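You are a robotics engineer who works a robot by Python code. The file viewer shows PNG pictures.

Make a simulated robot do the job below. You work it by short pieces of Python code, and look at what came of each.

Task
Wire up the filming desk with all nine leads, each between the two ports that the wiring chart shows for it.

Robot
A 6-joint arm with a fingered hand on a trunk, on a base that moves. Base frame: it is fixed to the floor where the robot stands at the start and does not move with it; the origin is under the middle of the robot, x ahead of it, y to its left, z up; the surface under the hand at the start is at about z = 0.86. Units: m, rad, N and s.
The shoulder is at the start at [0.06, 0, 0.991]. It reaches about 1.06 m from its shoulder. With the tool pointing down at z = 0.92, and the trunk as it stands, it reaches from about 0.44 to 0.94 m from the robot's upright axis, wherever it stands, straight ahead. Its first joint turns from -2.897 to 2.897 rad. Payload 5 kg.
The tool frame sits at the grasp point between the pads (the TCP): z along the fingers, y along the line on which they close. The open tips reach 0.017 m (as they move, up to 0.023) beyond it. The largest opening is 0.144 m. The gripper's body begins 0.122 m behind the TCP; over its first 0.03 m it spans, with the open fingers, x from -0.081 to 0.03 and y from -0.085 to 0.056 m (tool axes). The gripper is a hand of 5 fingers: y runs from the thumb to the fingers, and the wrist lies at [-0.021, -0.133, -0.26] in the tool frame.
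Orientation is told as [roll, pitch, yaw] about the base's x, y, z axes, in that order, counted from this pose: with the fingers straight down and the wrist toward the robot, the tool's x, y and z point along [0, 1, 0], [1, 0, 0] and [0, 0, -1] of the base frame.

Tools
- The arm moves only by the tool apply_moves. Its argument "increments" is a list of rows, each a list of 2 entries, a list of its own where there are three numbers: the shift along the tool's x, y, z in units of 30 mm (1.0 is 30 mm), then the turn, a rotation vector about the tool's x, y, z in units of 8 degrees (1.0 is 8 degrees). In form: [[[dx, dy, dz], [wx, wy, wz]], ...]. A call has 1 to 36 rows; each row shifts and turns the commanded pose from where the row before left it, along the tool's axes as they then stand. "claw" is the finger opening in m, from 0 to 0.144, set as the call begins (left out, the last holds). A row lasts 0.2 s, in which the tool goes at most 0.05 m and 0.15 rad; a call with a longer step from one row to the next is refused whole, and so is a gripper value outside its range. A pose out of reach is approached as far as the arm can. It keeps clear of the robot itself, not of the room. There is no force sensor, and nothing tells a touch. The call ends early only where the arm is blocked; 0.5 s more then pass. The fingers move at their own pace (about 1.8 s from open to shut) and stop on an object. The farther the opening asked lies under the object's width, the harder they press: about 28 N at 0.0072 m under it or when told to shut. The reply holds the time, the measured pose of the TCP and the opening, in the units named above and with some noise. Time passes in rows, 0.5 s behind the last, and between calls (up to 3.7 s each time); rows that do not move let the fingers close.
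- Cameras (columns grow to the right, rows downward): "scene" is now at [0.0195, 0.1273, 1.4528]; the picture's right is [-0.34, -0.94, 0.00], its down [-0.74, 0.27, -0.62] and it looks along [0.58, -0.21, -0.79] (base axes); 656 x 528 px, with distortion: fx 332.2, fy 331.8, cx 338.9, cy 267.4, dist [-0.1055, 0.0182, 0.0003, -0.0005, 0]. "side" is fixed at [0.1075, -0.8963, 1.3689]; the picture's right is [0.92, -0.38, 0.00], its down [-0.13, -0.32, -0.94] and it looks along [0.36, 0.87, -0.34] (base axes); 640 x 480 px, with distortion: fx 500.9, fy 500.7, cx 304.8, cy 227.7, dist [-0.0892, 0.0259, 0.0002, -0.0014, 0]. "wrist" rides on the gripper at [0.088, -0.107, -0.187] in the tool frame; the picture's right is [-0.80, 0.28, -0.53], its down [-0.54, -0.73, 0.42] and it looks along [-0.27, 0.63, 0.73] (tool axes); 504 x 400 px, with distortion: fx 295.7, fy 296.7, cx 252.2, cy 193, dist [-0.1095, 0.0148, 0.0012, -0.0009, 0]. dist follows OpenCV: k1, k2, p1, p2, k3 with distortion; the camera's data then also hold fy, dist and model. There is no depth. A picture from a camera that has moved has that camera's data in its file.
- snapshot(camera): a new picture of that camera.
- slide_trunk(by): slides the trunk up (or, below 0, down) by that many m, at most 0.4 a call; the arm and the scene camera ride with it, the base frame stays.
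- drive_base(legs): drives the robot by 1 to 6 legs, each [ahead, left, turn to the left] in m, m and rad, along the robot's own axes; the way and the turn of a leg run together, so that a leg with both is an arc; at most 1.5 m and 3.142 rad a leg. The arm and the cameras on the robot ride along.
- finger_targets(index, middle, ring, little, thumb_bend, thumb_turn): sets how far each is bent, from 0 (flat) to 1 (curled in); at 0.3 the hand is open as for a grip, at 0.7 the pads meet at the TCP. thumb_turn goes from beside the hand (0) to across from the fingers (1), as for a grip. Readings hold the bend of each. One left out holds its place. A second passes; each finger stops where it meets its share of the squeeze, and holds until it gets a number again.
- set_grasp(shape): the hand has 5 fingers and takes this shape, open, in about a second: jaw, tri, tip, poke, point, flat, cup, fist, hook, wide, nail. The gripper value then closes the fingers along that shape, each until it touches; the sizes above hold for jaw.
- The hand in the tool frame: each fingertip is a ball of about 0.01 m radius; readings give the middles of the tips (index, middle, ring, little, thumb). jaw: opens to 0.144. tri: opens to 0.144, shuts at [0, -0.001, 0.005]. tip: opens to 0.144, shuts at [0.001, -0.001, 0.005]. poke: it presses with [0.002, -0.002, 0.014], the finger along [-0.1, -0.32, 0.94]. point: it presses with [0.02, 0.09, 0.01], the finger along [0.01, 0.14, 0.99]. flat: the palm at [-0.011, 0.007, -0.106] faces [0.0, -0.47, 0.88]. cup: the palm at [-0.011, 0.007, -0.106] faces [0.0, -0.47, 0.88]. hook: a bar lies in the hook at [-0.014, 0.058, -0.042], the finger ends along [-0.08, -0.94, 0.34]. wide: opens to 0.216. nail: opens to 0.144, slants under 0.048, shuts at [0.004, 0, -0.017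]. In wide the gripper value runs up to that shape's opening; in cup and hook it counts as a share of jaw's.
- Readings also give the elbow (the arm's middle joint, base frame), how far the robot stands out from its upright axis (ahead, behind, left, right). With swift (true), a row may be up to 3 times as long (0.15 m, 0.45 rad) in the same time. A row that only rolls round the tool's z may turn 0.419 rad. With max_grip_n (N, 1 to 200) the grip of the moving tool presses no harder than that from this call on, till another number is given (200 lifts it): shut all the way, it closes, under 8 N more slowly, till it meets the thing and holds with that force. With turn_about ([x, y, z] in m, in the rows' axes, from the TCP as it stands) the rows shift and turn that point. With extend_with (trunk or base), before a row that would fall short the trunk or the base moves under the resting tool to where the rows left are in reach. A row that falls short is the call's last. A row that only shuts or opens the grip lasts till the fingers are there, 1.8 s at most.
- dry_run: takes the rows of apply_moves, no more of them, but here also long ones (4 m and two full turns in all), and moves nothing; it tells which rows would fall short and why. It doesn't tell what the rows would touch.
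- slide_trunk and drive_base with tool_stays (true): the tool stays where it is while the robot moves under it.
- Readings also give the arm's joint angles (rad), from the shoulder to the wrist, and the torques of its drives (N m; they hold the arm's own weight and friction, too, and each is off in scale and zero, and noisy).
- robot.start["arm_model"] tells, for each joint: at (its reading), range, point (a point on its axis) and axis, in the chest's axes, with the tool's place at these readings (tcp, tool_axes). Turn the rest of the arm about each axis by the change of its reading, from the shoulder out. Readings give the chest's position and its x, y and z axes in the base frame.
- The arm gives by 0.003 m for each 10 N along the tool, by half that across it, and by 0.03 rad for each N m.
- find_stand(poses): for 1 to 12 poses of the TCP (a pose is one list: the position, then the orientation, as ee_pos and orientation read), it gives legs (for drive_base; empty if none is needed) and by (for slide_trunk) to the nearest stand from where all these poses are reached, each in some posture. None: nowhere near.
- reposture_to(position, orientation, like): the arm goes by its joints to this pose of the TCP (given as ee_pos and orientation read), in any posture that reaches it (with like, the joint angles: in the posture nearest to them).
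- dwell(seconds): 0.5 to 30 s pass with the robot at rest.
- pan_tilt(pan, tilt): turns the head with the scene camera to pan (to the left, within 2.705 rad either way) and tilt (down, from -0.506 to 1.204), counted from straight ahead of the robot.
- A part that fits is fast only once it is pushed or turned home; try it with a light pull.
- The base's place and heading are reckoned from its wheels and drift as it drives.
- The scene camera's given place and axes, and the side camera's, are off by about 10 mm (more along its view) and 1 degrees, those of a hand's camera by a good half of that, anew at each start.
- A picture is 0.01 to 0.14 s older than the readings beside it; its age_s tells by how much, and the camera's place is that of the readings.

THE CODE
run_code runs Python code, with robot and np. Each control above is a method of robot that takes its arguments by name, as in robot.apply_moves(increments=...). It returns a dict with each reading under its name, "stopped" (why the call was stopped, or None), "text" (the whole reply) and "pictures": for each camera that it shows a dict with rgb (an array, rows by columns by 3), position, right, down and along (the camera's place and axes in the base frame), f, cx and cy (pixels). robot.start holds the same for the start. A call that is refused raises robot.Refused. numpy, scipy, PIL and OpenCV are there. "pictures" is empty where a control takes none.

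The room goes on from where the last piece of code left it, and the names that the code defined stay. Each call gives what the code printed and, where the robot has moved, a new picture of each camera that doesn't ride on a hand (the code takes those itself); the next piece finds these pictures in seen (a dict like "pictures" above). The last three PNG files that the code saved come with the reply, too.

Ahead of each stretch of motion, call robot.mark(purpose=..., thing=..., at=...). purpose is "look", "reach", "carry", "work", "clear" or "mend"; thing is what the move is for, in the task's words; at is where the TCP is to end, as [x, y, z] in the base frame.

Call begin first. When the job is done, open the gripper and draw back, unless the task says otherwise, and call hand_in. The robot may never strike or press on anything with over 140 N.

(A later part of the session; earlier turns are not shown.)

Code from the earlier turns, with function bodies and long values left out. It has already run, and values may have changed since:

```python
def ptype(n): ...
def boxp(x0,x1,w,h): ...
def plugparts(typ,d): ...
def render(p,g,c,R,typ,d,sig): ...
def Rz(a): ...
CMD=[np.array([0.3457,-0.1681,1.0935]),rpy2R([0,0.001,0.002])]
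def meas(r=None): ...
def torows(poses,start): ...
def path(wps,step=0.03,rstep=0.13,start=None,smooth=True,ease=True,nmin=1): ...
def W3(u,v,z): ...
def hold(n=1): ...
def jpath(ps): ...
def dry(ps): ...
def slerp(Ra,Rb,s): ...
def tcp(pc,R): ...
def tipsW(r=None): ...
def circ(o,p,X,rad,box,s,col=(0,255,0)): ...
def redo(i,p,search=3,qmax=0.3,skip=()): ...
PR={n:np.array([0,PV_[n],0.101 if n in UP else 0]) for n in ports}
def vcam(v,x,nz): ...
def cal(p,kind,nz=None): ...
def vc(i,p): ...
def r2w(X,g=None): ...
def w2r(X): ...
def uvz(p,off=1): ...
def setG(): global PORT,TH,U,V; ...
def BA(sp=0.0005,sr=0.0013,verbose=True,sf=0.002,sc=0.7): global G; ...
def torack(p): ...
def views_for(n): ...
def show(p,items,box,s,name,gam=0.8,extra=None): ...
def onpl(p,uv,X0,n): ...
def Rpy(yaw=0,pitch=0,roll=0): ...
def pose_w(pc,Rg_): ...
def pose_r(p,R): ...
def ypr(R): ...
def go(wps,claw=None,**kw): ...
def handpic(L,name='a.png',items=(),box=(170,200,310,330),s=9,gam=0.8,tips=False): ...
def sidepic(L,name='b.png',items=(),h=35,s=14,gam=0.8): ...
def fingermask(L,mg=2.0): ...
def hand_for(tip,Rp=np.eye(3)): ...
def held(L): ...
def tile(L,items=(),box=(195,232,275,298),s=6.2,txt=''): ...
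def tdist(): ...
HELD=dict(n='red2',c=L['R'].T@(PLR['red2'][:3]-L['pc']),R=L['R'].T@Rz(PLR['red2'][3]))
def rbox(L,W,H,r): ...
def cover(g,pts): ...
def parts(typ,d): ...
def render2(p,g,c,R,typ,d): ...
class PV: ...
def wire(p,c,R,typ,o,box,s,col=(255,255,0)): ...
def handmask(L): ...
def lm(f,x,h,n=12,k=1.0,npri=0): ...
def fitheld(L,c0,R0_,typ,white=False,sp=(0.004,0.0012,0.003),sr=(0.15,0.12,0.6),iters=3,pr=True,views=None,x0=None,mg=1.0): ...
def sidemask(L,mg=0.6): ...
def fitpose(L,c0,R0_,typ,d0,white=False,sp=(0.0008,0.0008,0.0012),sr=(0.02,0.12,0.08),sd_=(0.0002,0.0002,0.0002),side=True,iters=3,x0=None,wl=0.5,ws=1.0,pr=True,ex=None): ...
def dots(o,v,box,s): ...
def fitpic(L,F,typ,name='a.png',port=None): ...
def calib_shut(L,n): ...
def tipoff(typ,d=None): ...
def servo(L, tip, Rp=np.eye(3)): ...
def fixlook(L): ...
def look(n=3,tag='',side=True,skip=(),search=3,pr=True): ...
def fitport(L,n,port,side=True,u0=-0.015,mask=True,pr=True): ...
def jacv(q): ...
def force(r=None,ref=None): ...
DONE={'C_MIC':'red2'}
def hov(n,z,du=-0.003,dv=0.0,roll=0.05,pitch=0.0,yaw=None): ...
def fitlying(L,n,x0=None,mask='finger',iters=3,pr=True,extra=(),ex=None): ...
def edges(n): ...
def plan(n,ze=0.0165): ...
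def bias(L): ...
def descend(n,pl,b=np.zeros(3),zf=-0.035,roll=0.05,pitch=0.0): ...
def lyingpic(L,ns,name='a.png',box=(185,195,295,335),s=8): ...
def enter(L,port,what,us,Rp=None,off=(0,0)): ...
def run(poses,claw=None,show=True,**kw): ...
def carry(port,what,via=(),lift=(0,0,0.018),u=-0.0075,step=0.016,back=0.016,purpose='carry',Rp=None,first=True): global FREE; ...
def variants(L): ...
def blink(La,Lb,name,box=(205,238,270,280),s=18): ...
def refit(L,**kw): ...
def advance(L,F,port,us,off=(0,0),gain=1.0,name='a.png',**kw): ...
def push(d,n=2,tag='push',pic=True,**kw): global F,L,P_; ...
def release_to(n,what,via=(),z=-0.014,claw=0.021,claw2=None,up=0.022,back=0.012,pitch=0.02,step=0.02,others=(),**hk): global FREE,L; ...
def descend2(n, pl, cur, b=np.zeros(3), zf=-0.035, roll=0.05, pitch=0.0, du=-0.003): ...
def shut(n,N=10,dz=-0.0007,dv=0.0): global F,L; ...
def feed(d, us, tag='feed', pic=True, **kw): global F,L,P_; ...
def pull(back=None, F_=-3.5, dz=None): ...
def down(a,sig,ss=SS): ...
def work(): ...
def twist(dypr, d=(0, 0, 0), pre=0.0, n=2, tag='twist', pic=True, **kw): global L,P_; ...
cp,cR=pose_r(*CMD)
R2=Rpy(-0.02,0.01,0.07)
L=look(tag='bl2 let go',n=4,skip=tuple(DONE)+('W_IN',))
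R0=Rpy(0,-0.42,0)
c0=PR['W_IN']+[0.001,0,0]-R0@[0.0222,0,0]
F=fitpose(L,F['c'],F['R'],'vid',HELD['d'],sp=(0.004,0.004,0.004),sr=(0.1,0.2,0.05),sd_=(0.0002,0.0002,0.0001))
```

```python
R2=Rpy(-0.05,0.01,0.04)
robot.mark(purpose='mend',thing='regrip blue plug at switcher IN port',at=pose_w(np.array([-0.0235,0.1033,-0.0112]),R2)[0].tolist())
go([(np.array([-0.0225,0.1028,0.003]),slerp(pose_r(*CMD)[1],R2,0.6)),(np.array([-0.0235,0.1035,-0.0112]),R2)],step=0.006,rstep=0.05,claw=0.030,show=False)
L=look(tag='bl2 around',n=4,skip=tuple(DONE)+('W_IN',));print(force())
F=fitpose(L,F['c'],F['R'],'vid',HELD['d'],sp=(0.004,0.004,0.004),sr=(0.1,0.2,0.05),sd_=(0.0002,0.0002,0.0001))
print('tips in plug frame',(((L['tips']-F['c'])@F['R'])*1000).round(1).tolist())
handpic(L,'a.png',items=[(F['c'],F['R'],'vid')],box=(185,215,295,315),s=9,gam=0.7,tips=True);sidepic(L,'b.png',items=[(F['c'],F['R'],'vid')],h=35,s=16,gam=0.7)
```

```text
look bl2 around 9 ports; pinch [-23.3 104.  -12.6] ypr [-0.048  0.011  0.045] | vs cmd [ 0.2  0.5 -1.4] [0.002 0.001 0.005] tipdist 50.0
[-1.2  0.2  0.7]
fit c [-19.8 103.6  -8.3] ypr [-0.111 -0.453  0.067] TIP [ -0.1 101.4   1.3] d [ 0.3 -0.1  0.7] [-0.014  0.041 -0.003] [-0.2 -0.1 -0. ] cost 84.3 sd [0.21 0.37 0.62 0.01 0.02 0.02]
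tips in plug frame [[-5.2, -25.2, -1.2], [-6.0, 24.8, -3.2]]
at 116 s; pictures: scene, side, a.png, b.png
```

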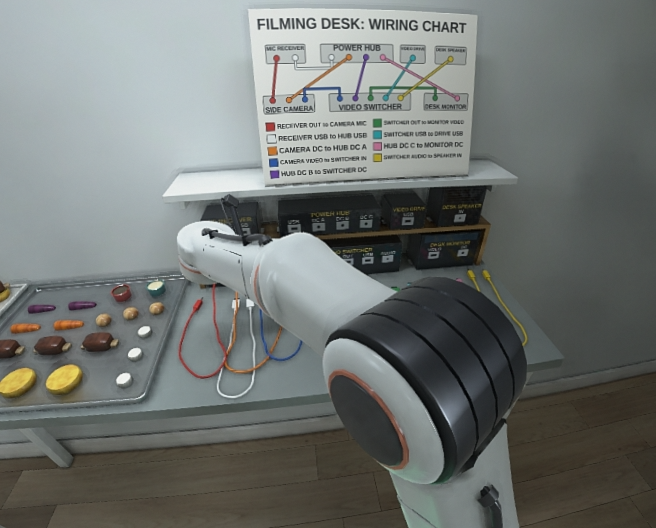

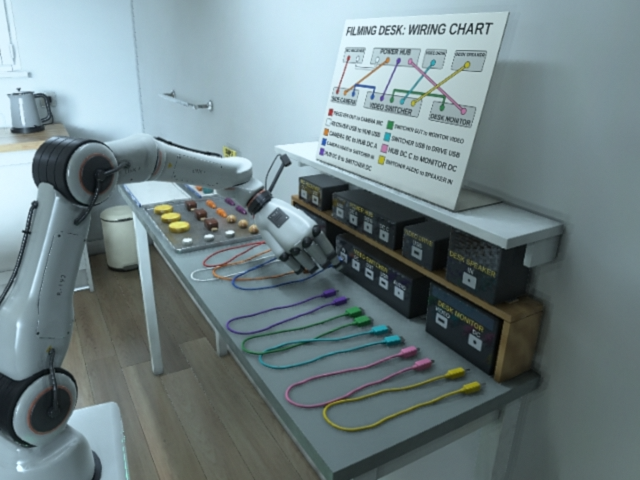

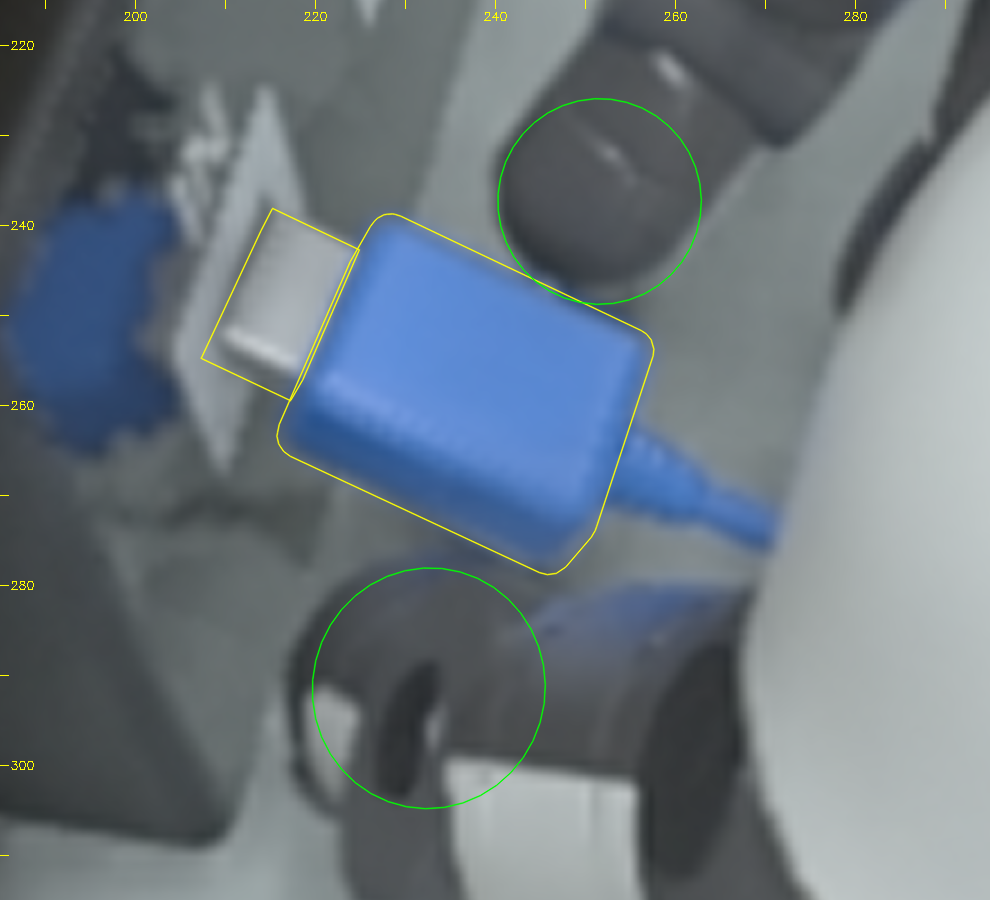

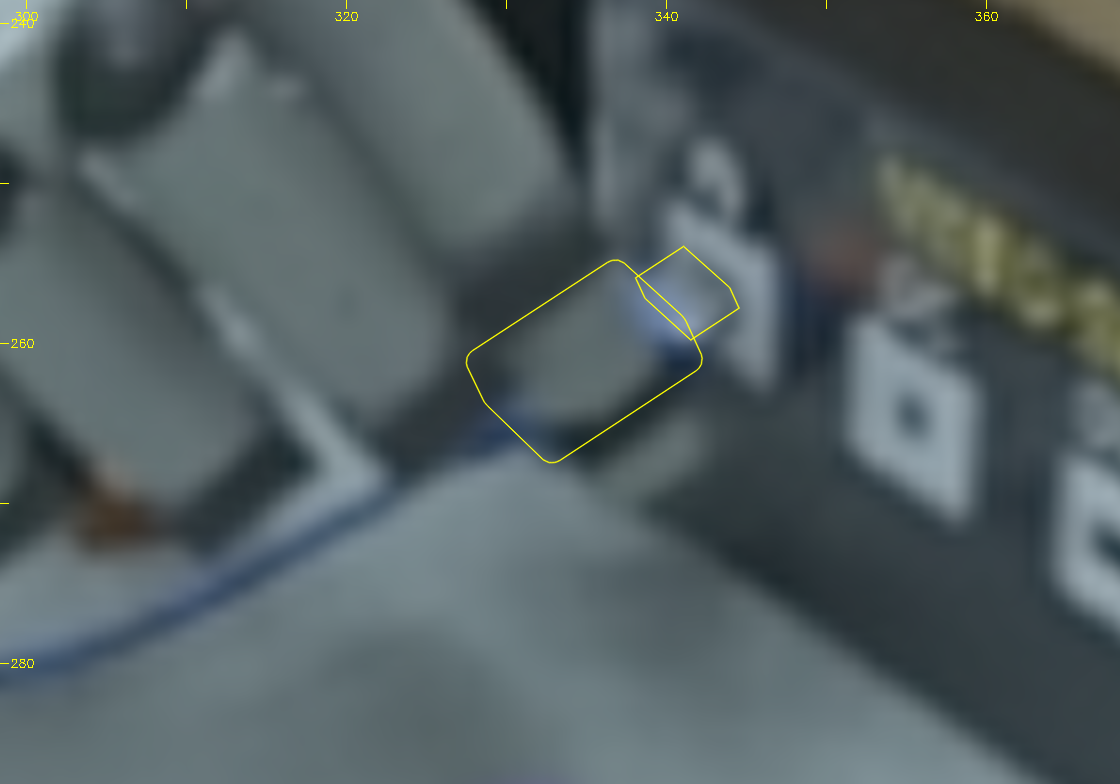

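```python
cp,cR=pose_r(*CMD)
run([pose_w(cp+[0.0004,-0.0012,0.0013],cR)]*2,claw=0.0,max_grip_n=5,show=False)
L=look(tag='bl2 regrip',n=4,skip=tuple(DONE)+('W_IN',));print(force())
F=fitpose(L,F['c'],F['R'],'vid',HELD['d'],sp=(0.002,0.002,0.002),sr=(0.1,0.2,0.05),sd_=(0.0002,0.0002,0.0001))
print('tips in plug frame',(((L['tips']-F['c'])@F['R'])*1000).round(1).tolist())
handpic(L,'a.png',items=[(F['c'],F['R'],'vid')],box=(185,215,295,315),s=9,gam=0.7,tips=True)
```

```text
look bl2 regrip 8 ports; pinch [-22.9 102.9 -11.6] ypr [-0.047  0.012  0.045] | vs cmd [ 0.2  0.6 -1.7] [0.003 0.002 0.005] tipdist 40.0
[-1.2 -0.   1.2]
fit c [-20.5 103.4  -8. ] ypr [-0.063 -0.488  0.038] TIP [ -1.1 102.2   2.4] d [-0.8 -0.3  0.2] [ 0.045 -0.033 -0.007] [-0.1 -0.1 -0. ] cost 54.5 sd [0.24 0.4  0.67 0.01 0.02 0.02]
tips in plug frame [[-3.3, -22.0, -1.7], [-2.8, 18.1, -2.9]]
at 117 s; pictures: scene, side, a.png
```

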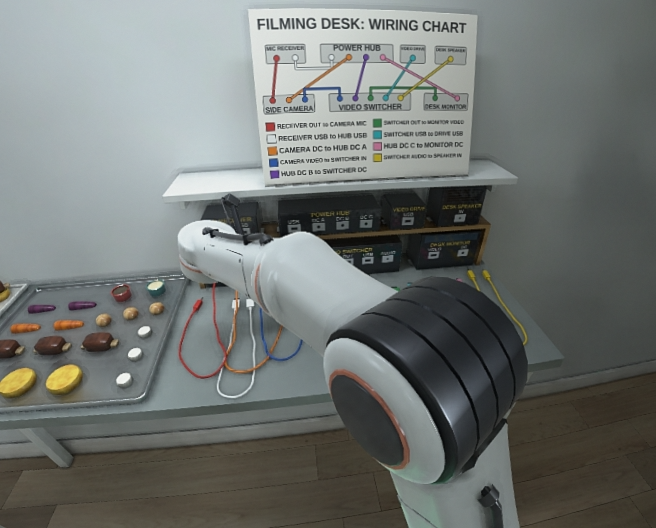

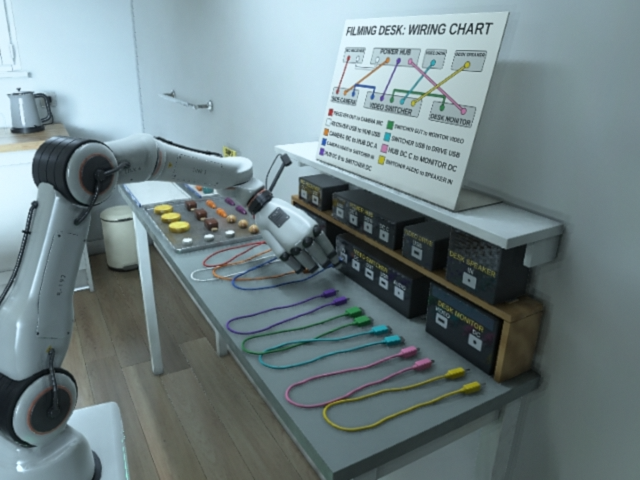

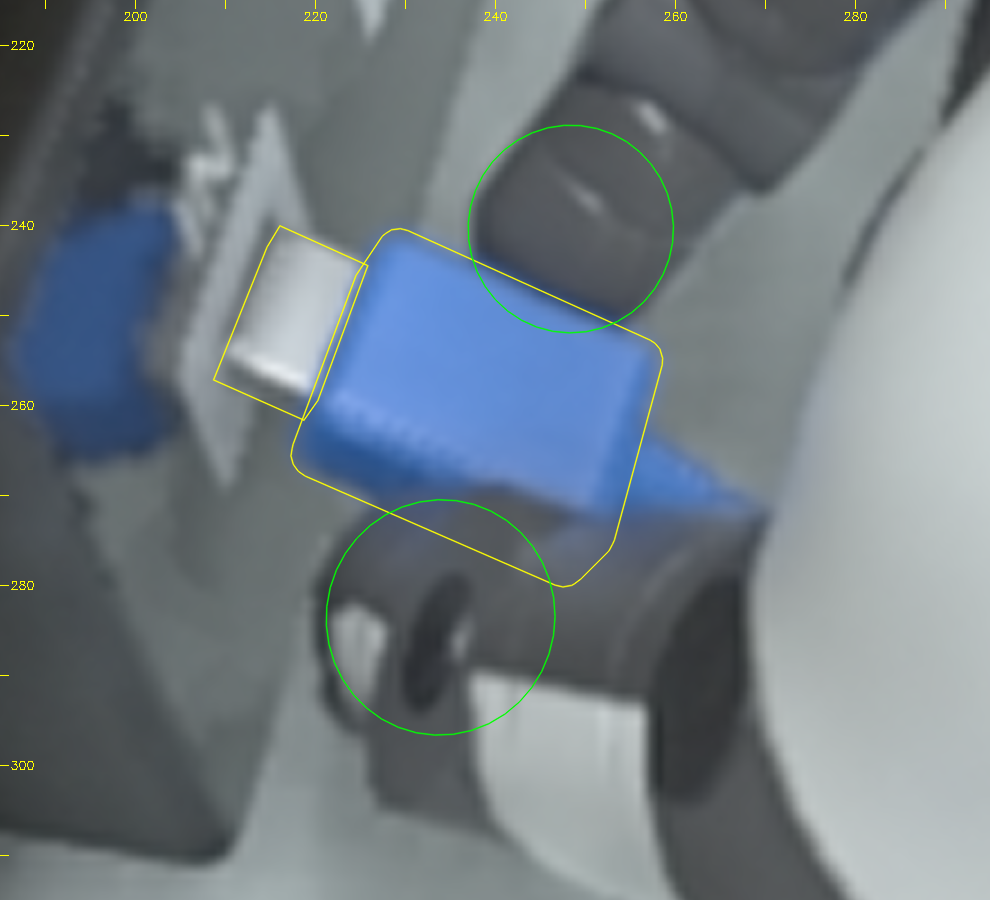

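```python
cp,cR=pose_r(*CMD);e=cp-L['pc']
T=np.array([0.0012,0.1000,0.0005]);rad=0.0256-0.0010
def arcp(a): return np.array([T[0]-rad*np.cos(a),0.1008,T[2]-rad*np.sin(a)])+e
robot.mark(purpose='mend',thing='level the blue plug in the switcher IN port',at=pose_w(arcp(0.06),cR)[0].tolist())
ps=[pose_w(cp+[0,-0.0021,-0.0012],cR)]+[pose_w(arcp(a),cR) for a in(0.55,0.50,0.43,0.36,0.30)]
run(ps,show=False)
L=look(tag='bl2 arc',n=4,skip=tuple(DONE)+('W_IN',));print(force())
R0=Rpy(-0.05,-0.28,0.02);F=fitpose(L,L['pc']+R0@[0.003,0.0005,0.002],R0,'vid',HELD['d'],sp=(0.002,0.002,0.002),sr=(0.1,0.2,0.05),sd_=(0.0002,0.0002,0.0001),iters=4)
print('tips in plug frame',(((L['tips']-F['c'])@F['R'])*1000).round(1).tolist())
fitpic(L,F,'vid',port='W_IN')
```

```text
look bl2 arc 8 ports; pinch [-22.7 101.1  -6.2] ypr [-0.047  0.014  0.045] | vs cmd [-0.2  0.9 -1.2] [0.003 0.004 0.006] tipdist 38.4
[ 1.6 -0.3  2.1]
fit c [-21.  101.1  -4.2] ypr [-0.006 -0.26   0.018] TIP [  0.3 101.    1.4] d [-0.6 -0.4 -0.7] [0.042 0.02  0.01 ] [-0.1 -0.1 -0. ] cost 53.0 sd [0.17 0.31 0.51 0.01 0.   0.03]
tips in plug frame [[-2.6, -20.5, -1.1], [-2.0, 17.9, -1.8]]
at 119 s; pictures: scene, side, a.png
```

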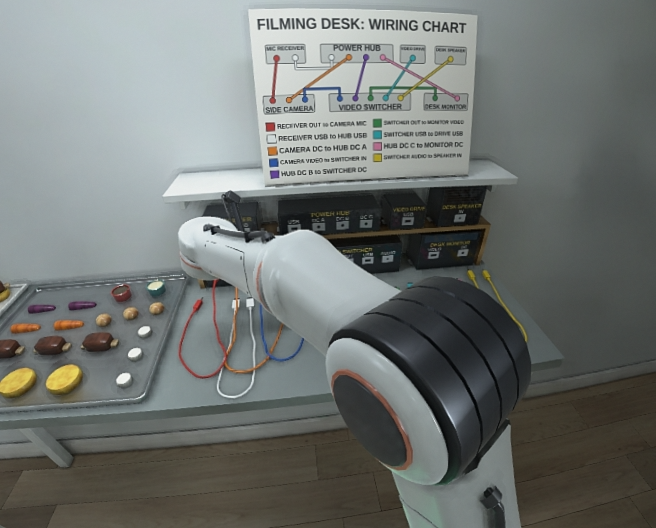

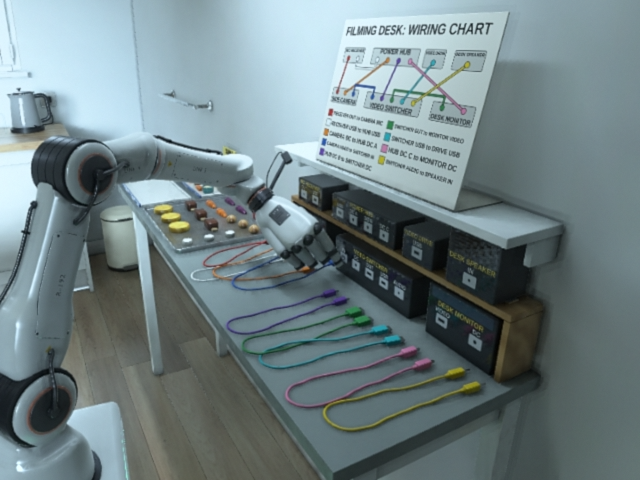

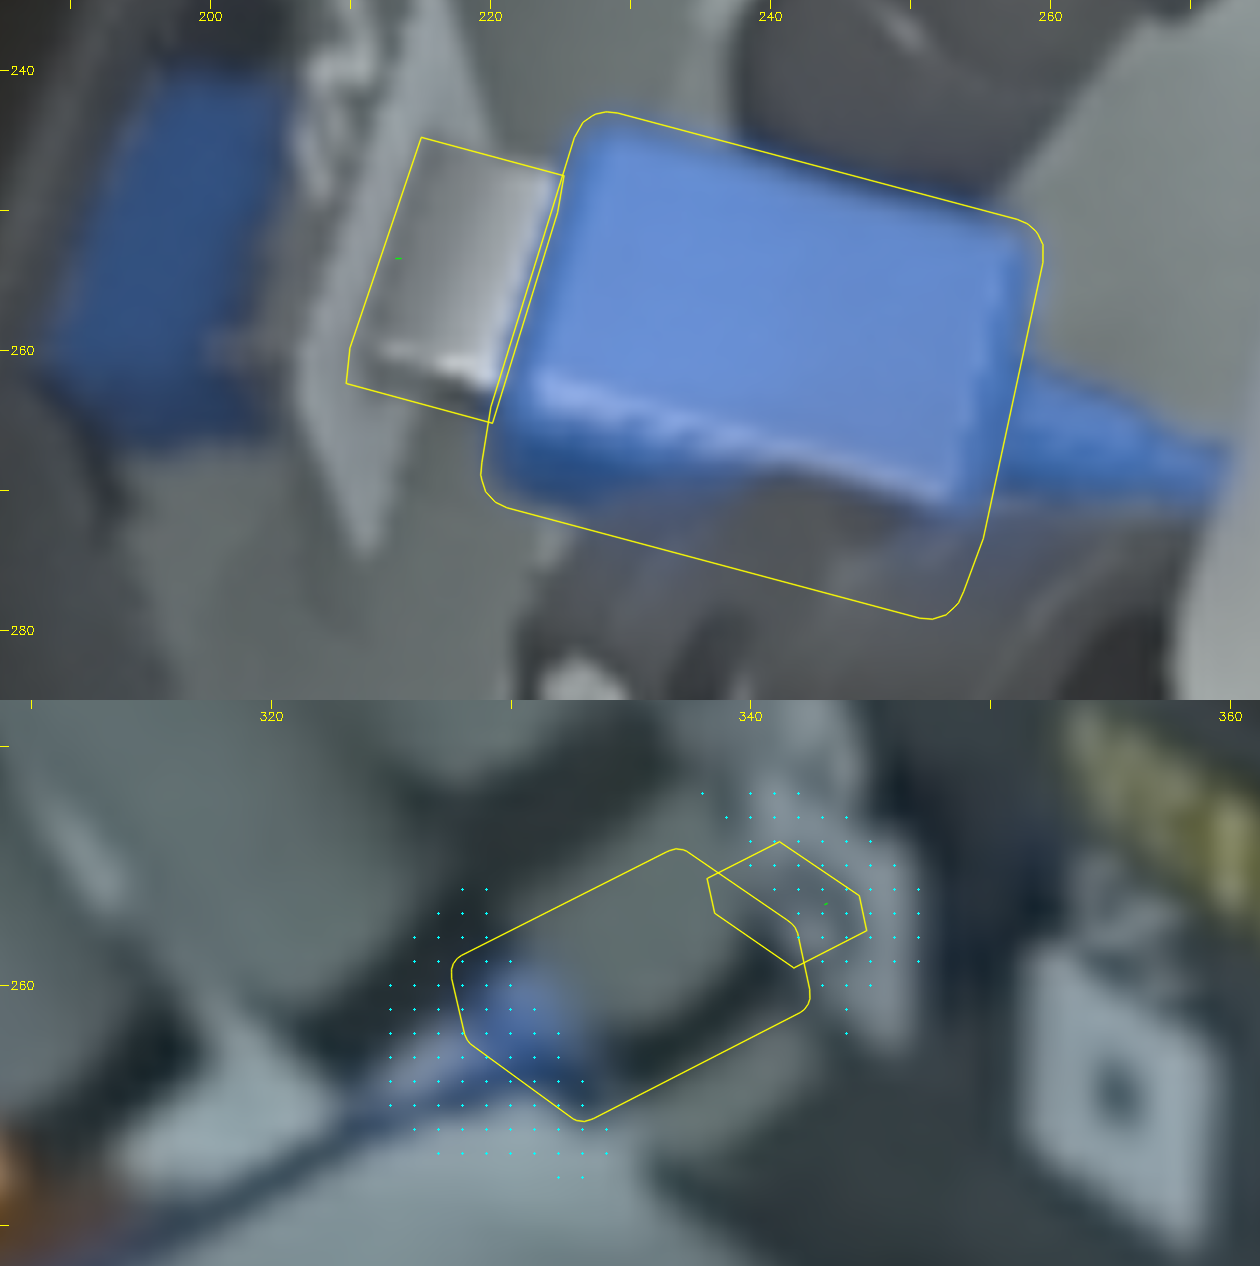

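```python
cp,cR=pose_r(*CMD);print(cp)
run([pose_w(np.array([u,v,z])/1000,cR) for u,v,z in((-22.8,99.9,-3.2),(-23.0,99.6,-1.4),(-23.0,99.3,0.2))],show=False)
L=look(tag='bl2 level',n=4,skip=tuple(DONE)+('W_IN',));print(force())
P_=fitport(L,'bl2','W_IN',u0=-0.0212);print('plug in hand mm',((P_['c']-L['pc'])*1000).round(1))
fitpic(L,P_,'vid',port='W_IN')
```

```text
[-0.0225  0.1002 -0.0051]
look bl2 level 7 ports; pinch [-22.9 100.7  -0.9] ypr [-0.047  0.013  0.044] | vs cmd [ 0.1  1.4 -1.1] [0.003 0.003 0.005] tipdist 38.7
[ 0.7 -0.9  1.6]
in port W_IN gap mm 7.45 ypr [-0.018 -0.017  0.023] off [ 0.3 -0.1] cost 15.9
plug in hand mm [ 1.7 -0.2  0.5]
at 120 s; pictures: scene, side, a.png
```

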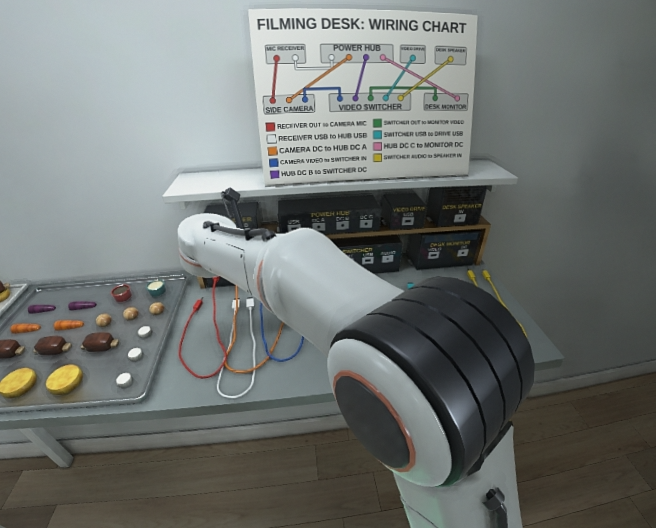

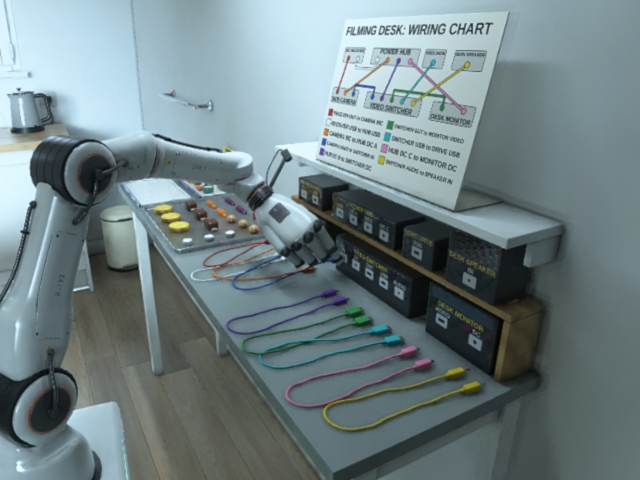

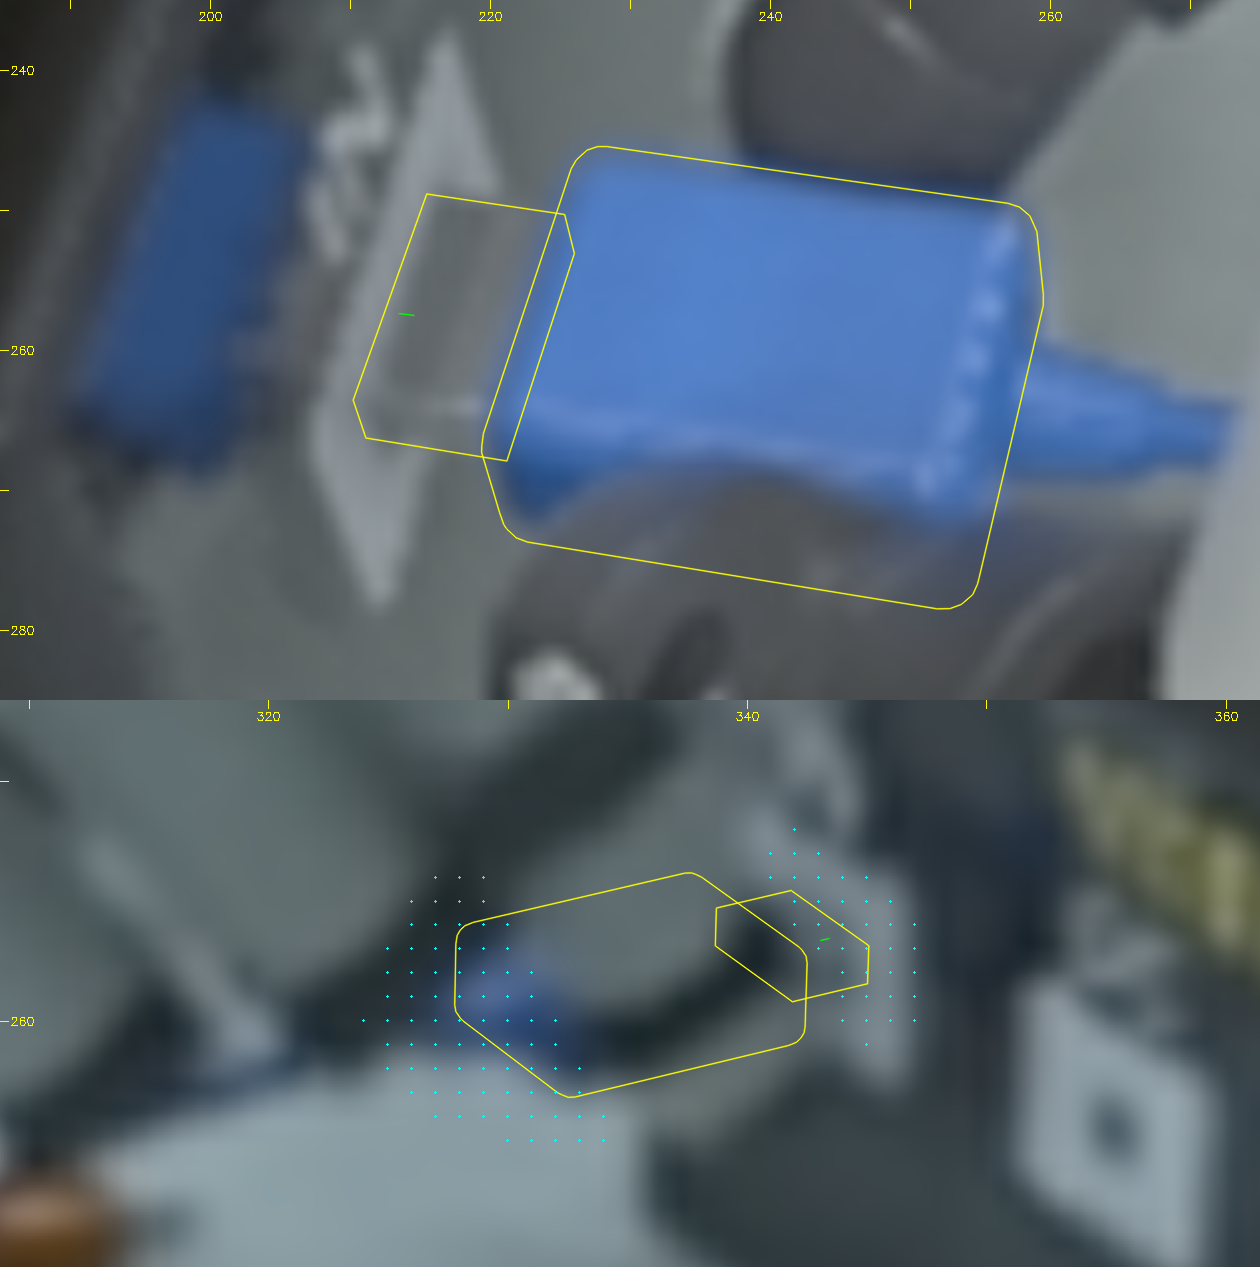

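```python
work();push((6,-0.3,0.0),n=3,claw=0.0,max_grip_n=26)
```

```text
look bl2 push 8 ports; pinch [-19.7 100.7  -0.8] ypr [-0.047  0.014  0.045] | vs cmd [-2.7  1.7 -1. ] [0.003 0.004 0.005] tipdist 36.9
force [ 7.1 -1.8  0.4] cmd [-17.   99.    0.2]
in port W_IN gap mm 5.77 ypr [-0.005 -0.01  -0.006] off [ 0.3 -0.1] cost 23.3
plug in hand mm [ 0.3 -0.3  0.5]
at 121 s; pictures: scene, side, a.png
```

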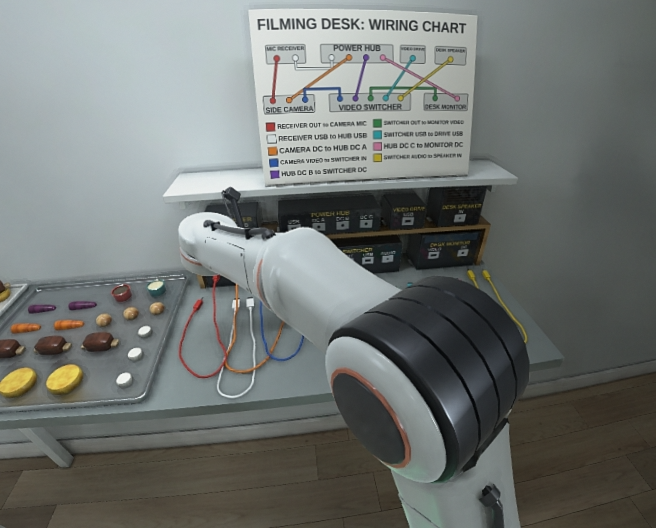

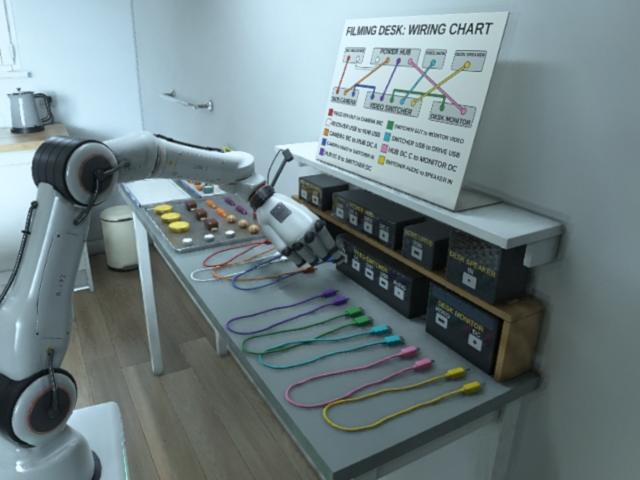

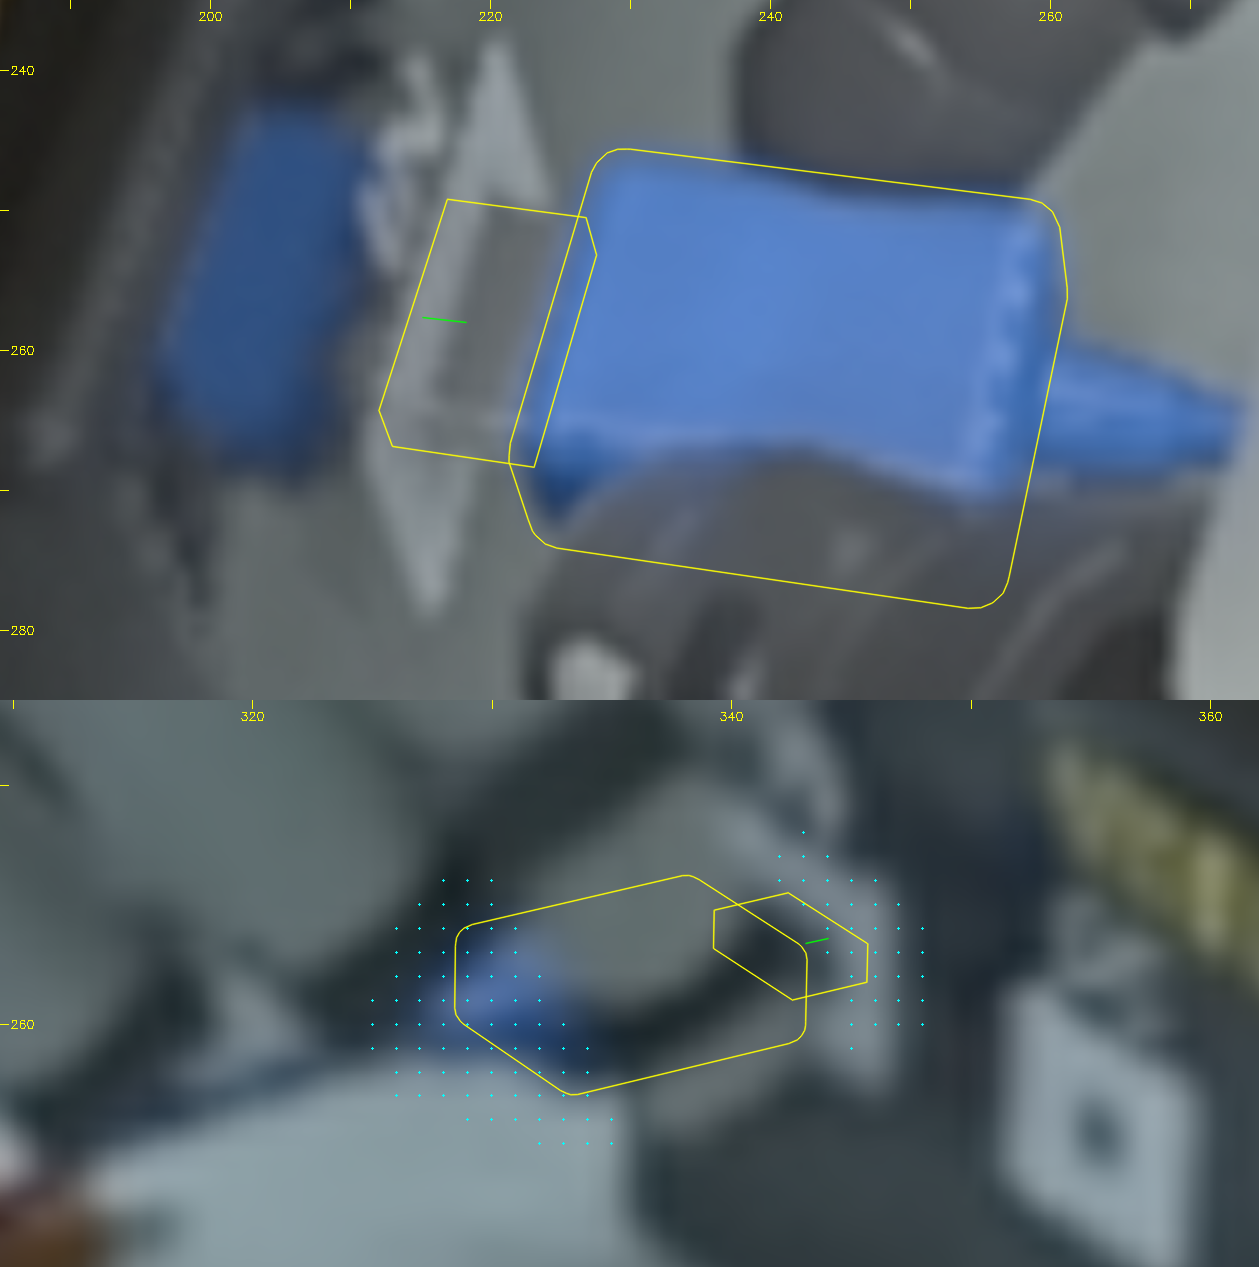

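```python
push((7.8,0,-0.3),n=3)
```

```text
look bl2 push 6 ports; pinch [-13.8 100.7   0.1] ypr [-0.049  0.016  0.046] | vs cmd [-4.6  1.7  0.2] [0.001 0.006 0.006] tipdist 35.7
force [12.9 -1.7 -0.8] cmd [-9.2 99.  -0.1]
in port W_IN gap mm 0.57 ypr [ 0.     0.008 -0.018] off [ 0.5 -0.3] cost 108.3
plug in hand mm [-0.5 -0.1 -0.3]
at 122 s; pictures: scene, side, a.png
```

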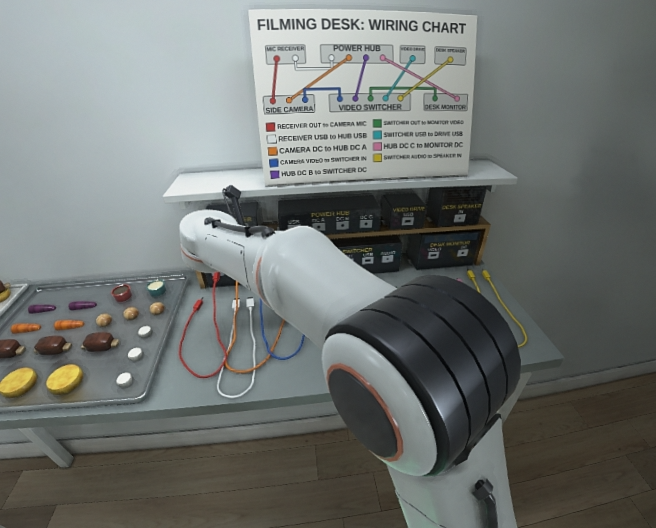

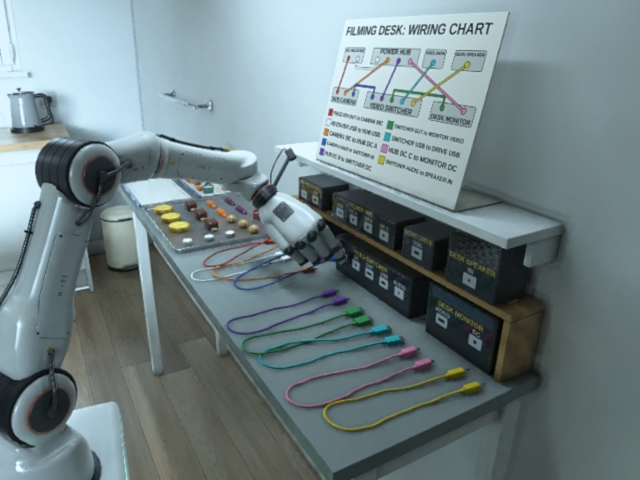

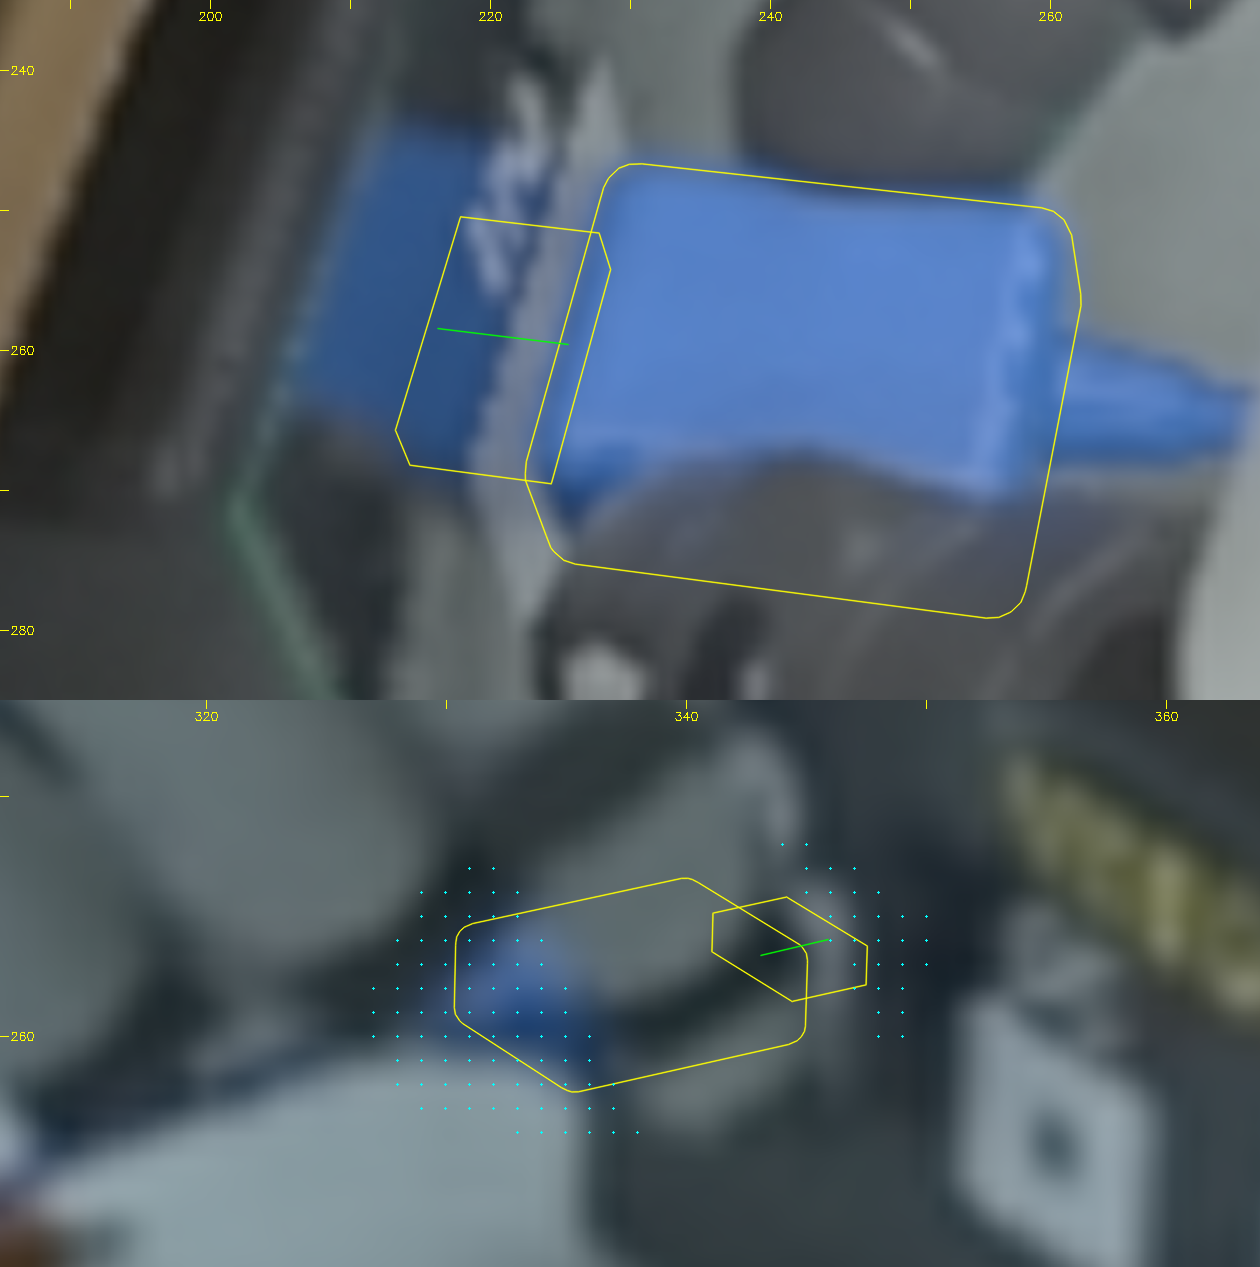

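```python
push((2.5,0,-0.3),n=2,pic=False)
if P_['gap']<0.0007: pull(back=10.8)
```

```text
look bl2 push 6 ports; pinch [-13.3 101.    0.1] ypr [-0.053  0.013  0.037] | vs cmd [-6.6  2.   0.5] [-0.003  0.003 -0.002] tipdist 35.7
force [17.5 -1.3 -1.5] cmd [-6.7 99.  -0.4]
in port W_IN gap mm 0.47 ypr [-0.01   0.005 -0.016] off [ 0.6 -0.3] cost 106.2
plug in hand mm [-0.9 -0.3 -0.3]
look bl2 pull 8 ports; pinch [-14.7 100.5  -0. ] ypr [-0.049  0.008  0.036] | vs cmd [ 2.8  1.3 -0.7] [ 0.001 -0.002 -0.004] tipdist 37.0
force [-5.1 -2.2  2.6] cmd [-17.5  99.2   0.7]
in port W_IN gap mm 0.38 ypr [-0.    -0.001 -0.024] off [ 0.5 -0.3] cost 117.7
plug in hand mm [ 0.7  0.  -0.3]
at 123 s; pictures: scene, side, a.png
```

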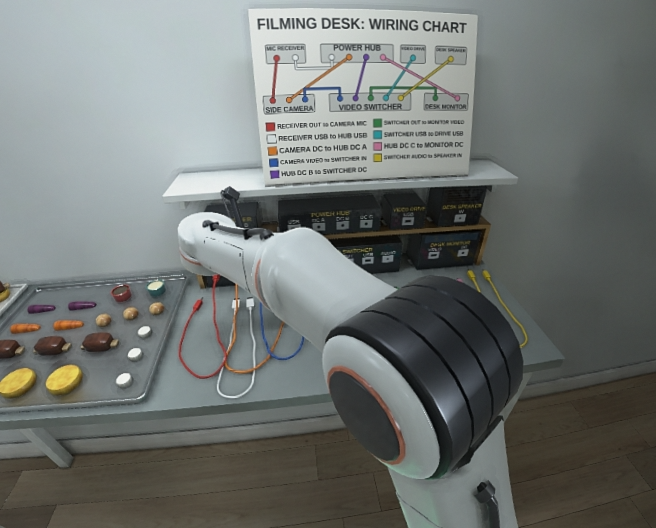

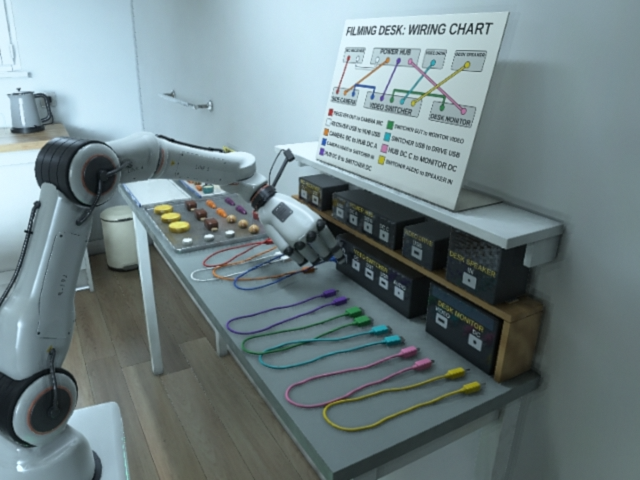

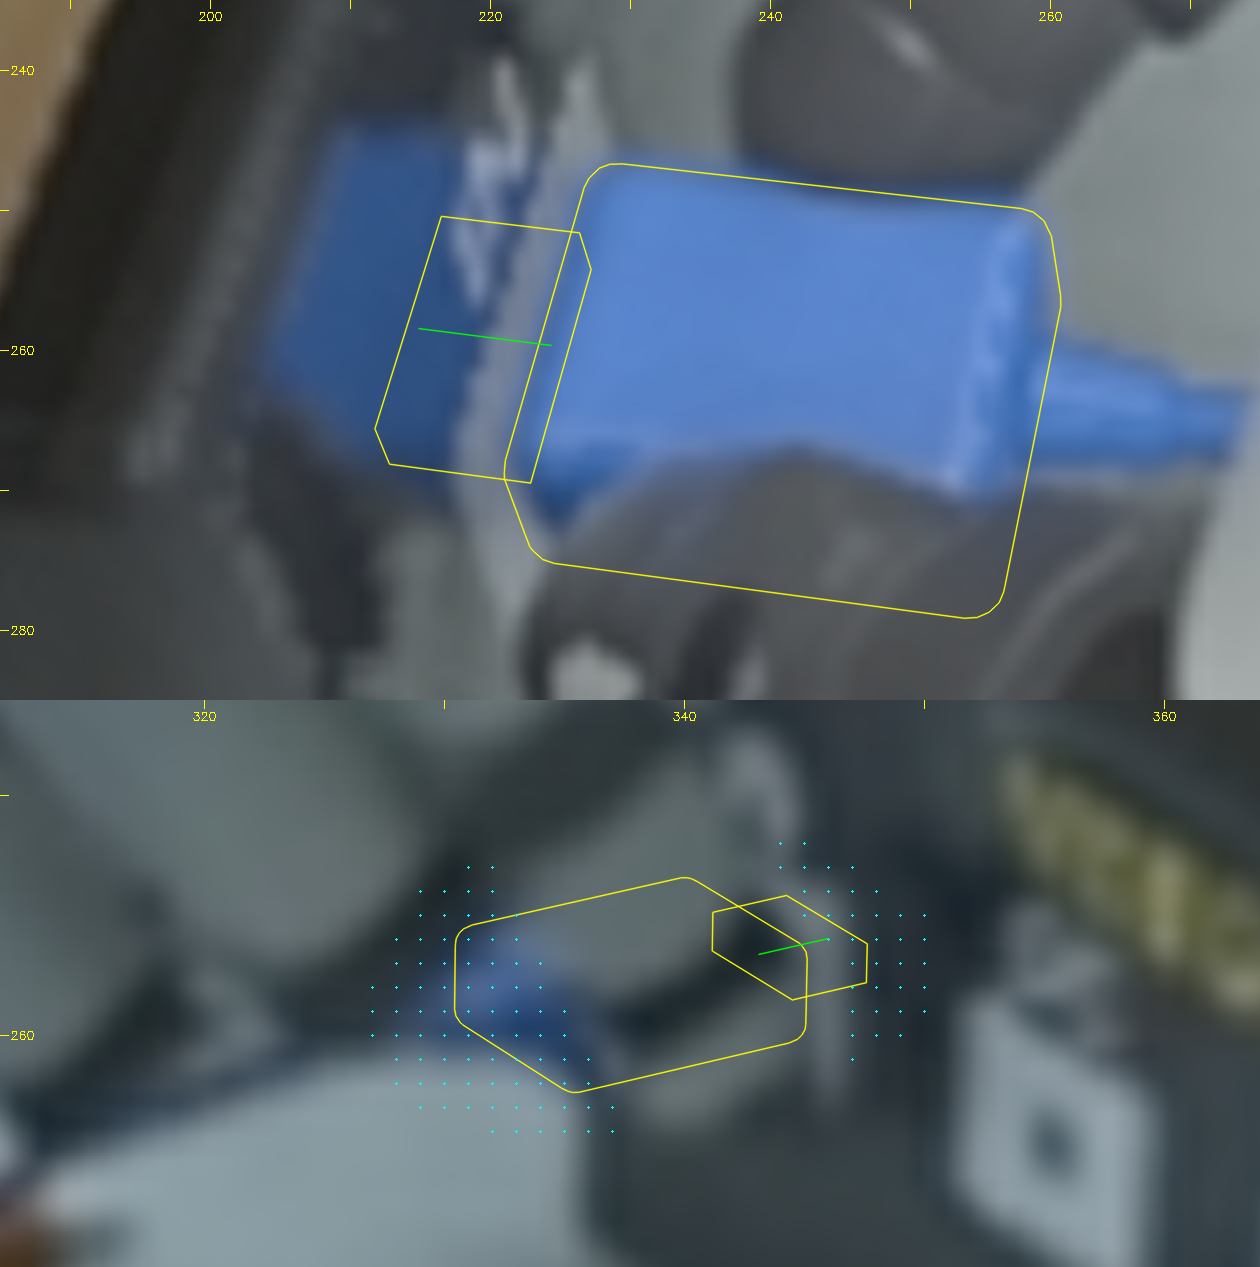

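```python
print(plan('pu2'))
L=release_to('pu2','purple lead, right plug',via=[(-0.055,0.055,0.024),(-0.078,0.005,0.002)],claw=0.0245,claw2=0.0135,others=('pu1','gr1'),dv=0.0008,roll=0.09,z=-0.015,pitch=0.02)
print(plan('pu2'),(L['tips']*1000).round(1))
```

```text
pu2 neighbours {1: (np.float64(0.03323962253723537), 0.012, 'pu1'), -1: (np.float64(0.03830953250175896), 0.0104, 'gr1')} push mm thumb/index 2.4 -5.1 entry slack 5.2 14.4
{'entry': (np.float64(0.0009001594029289647), np.float64(0.032974541094026796)), 'spread': (np.float64(0.0040019736842105275), np.float64(0.04210394736842105)), 'final': (0.00115, 0.0364), 'z': -0.028499999999999998, 'need': (np.float64(0.0024393248311856824), np.float64(-0.005088103930330393))}
t 126.7 stop None uvz [-0.0875 -0.012  -0.0117] err mm [-0.1  2.7 -0.5] rot [ 1.562 -2.035  1.469] w 0.0126 
   tips [0.0008, 0.0172, 0.006] [0.0002, -0.0173, 0.0042] tau [0.49, -16.68, -0.18, -13.38, -2.43, -0.38, -0.07] chestz 0.8613
look pu2 hover 9 ports; pinch [-83.8 -12.5 -16. ] ypr [0.042 0.017 0.091] | vs cmd [ 0.4  1.1 -1. ] [ 0.005 -0.003  0.001] tipdist 34.6
lying pu2 [-81.1 -14.5 -37.8] 0.058 moved [ 0.11 -0.14  0.02] cost/n 1.1
lying pu1 [-82.3  25.9 -37.8] 0.017 moved [-0.22  0.04 -0.03] cost/n 1.1
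lying gr1 [-80.9 -63.3 -38.7] 0.006 moved [ 0.19  0.51 -0.01] cost/n 0.2
pu2 neighbours {1: (np.float64(0.03359278398002428), 0.012, 'pu1'), -1: (np.float64(0.03718779447157929), 0.0104, 'gr1')} push mm thumb/index 2.1 -4.0 entry slack 5.6 13.2
{'entry': (np.float64(0.0009001594029289647), np.float64(0.032974541094026796)), 'spread': (np.float64(0.0040019736842105275), np.float64(0.04210394736842105)), 'final': (0.00115, 0.0364), 'z': -0.028499999999999998, 'need': (np.float64(0.002086163388396775), np.float64(-0.003966365900150724))} [[-82.8 -30.7 -16.8]
 [-84.    3.8 -14.8]]
at 127 s; pictures: scene, side, a.png
```

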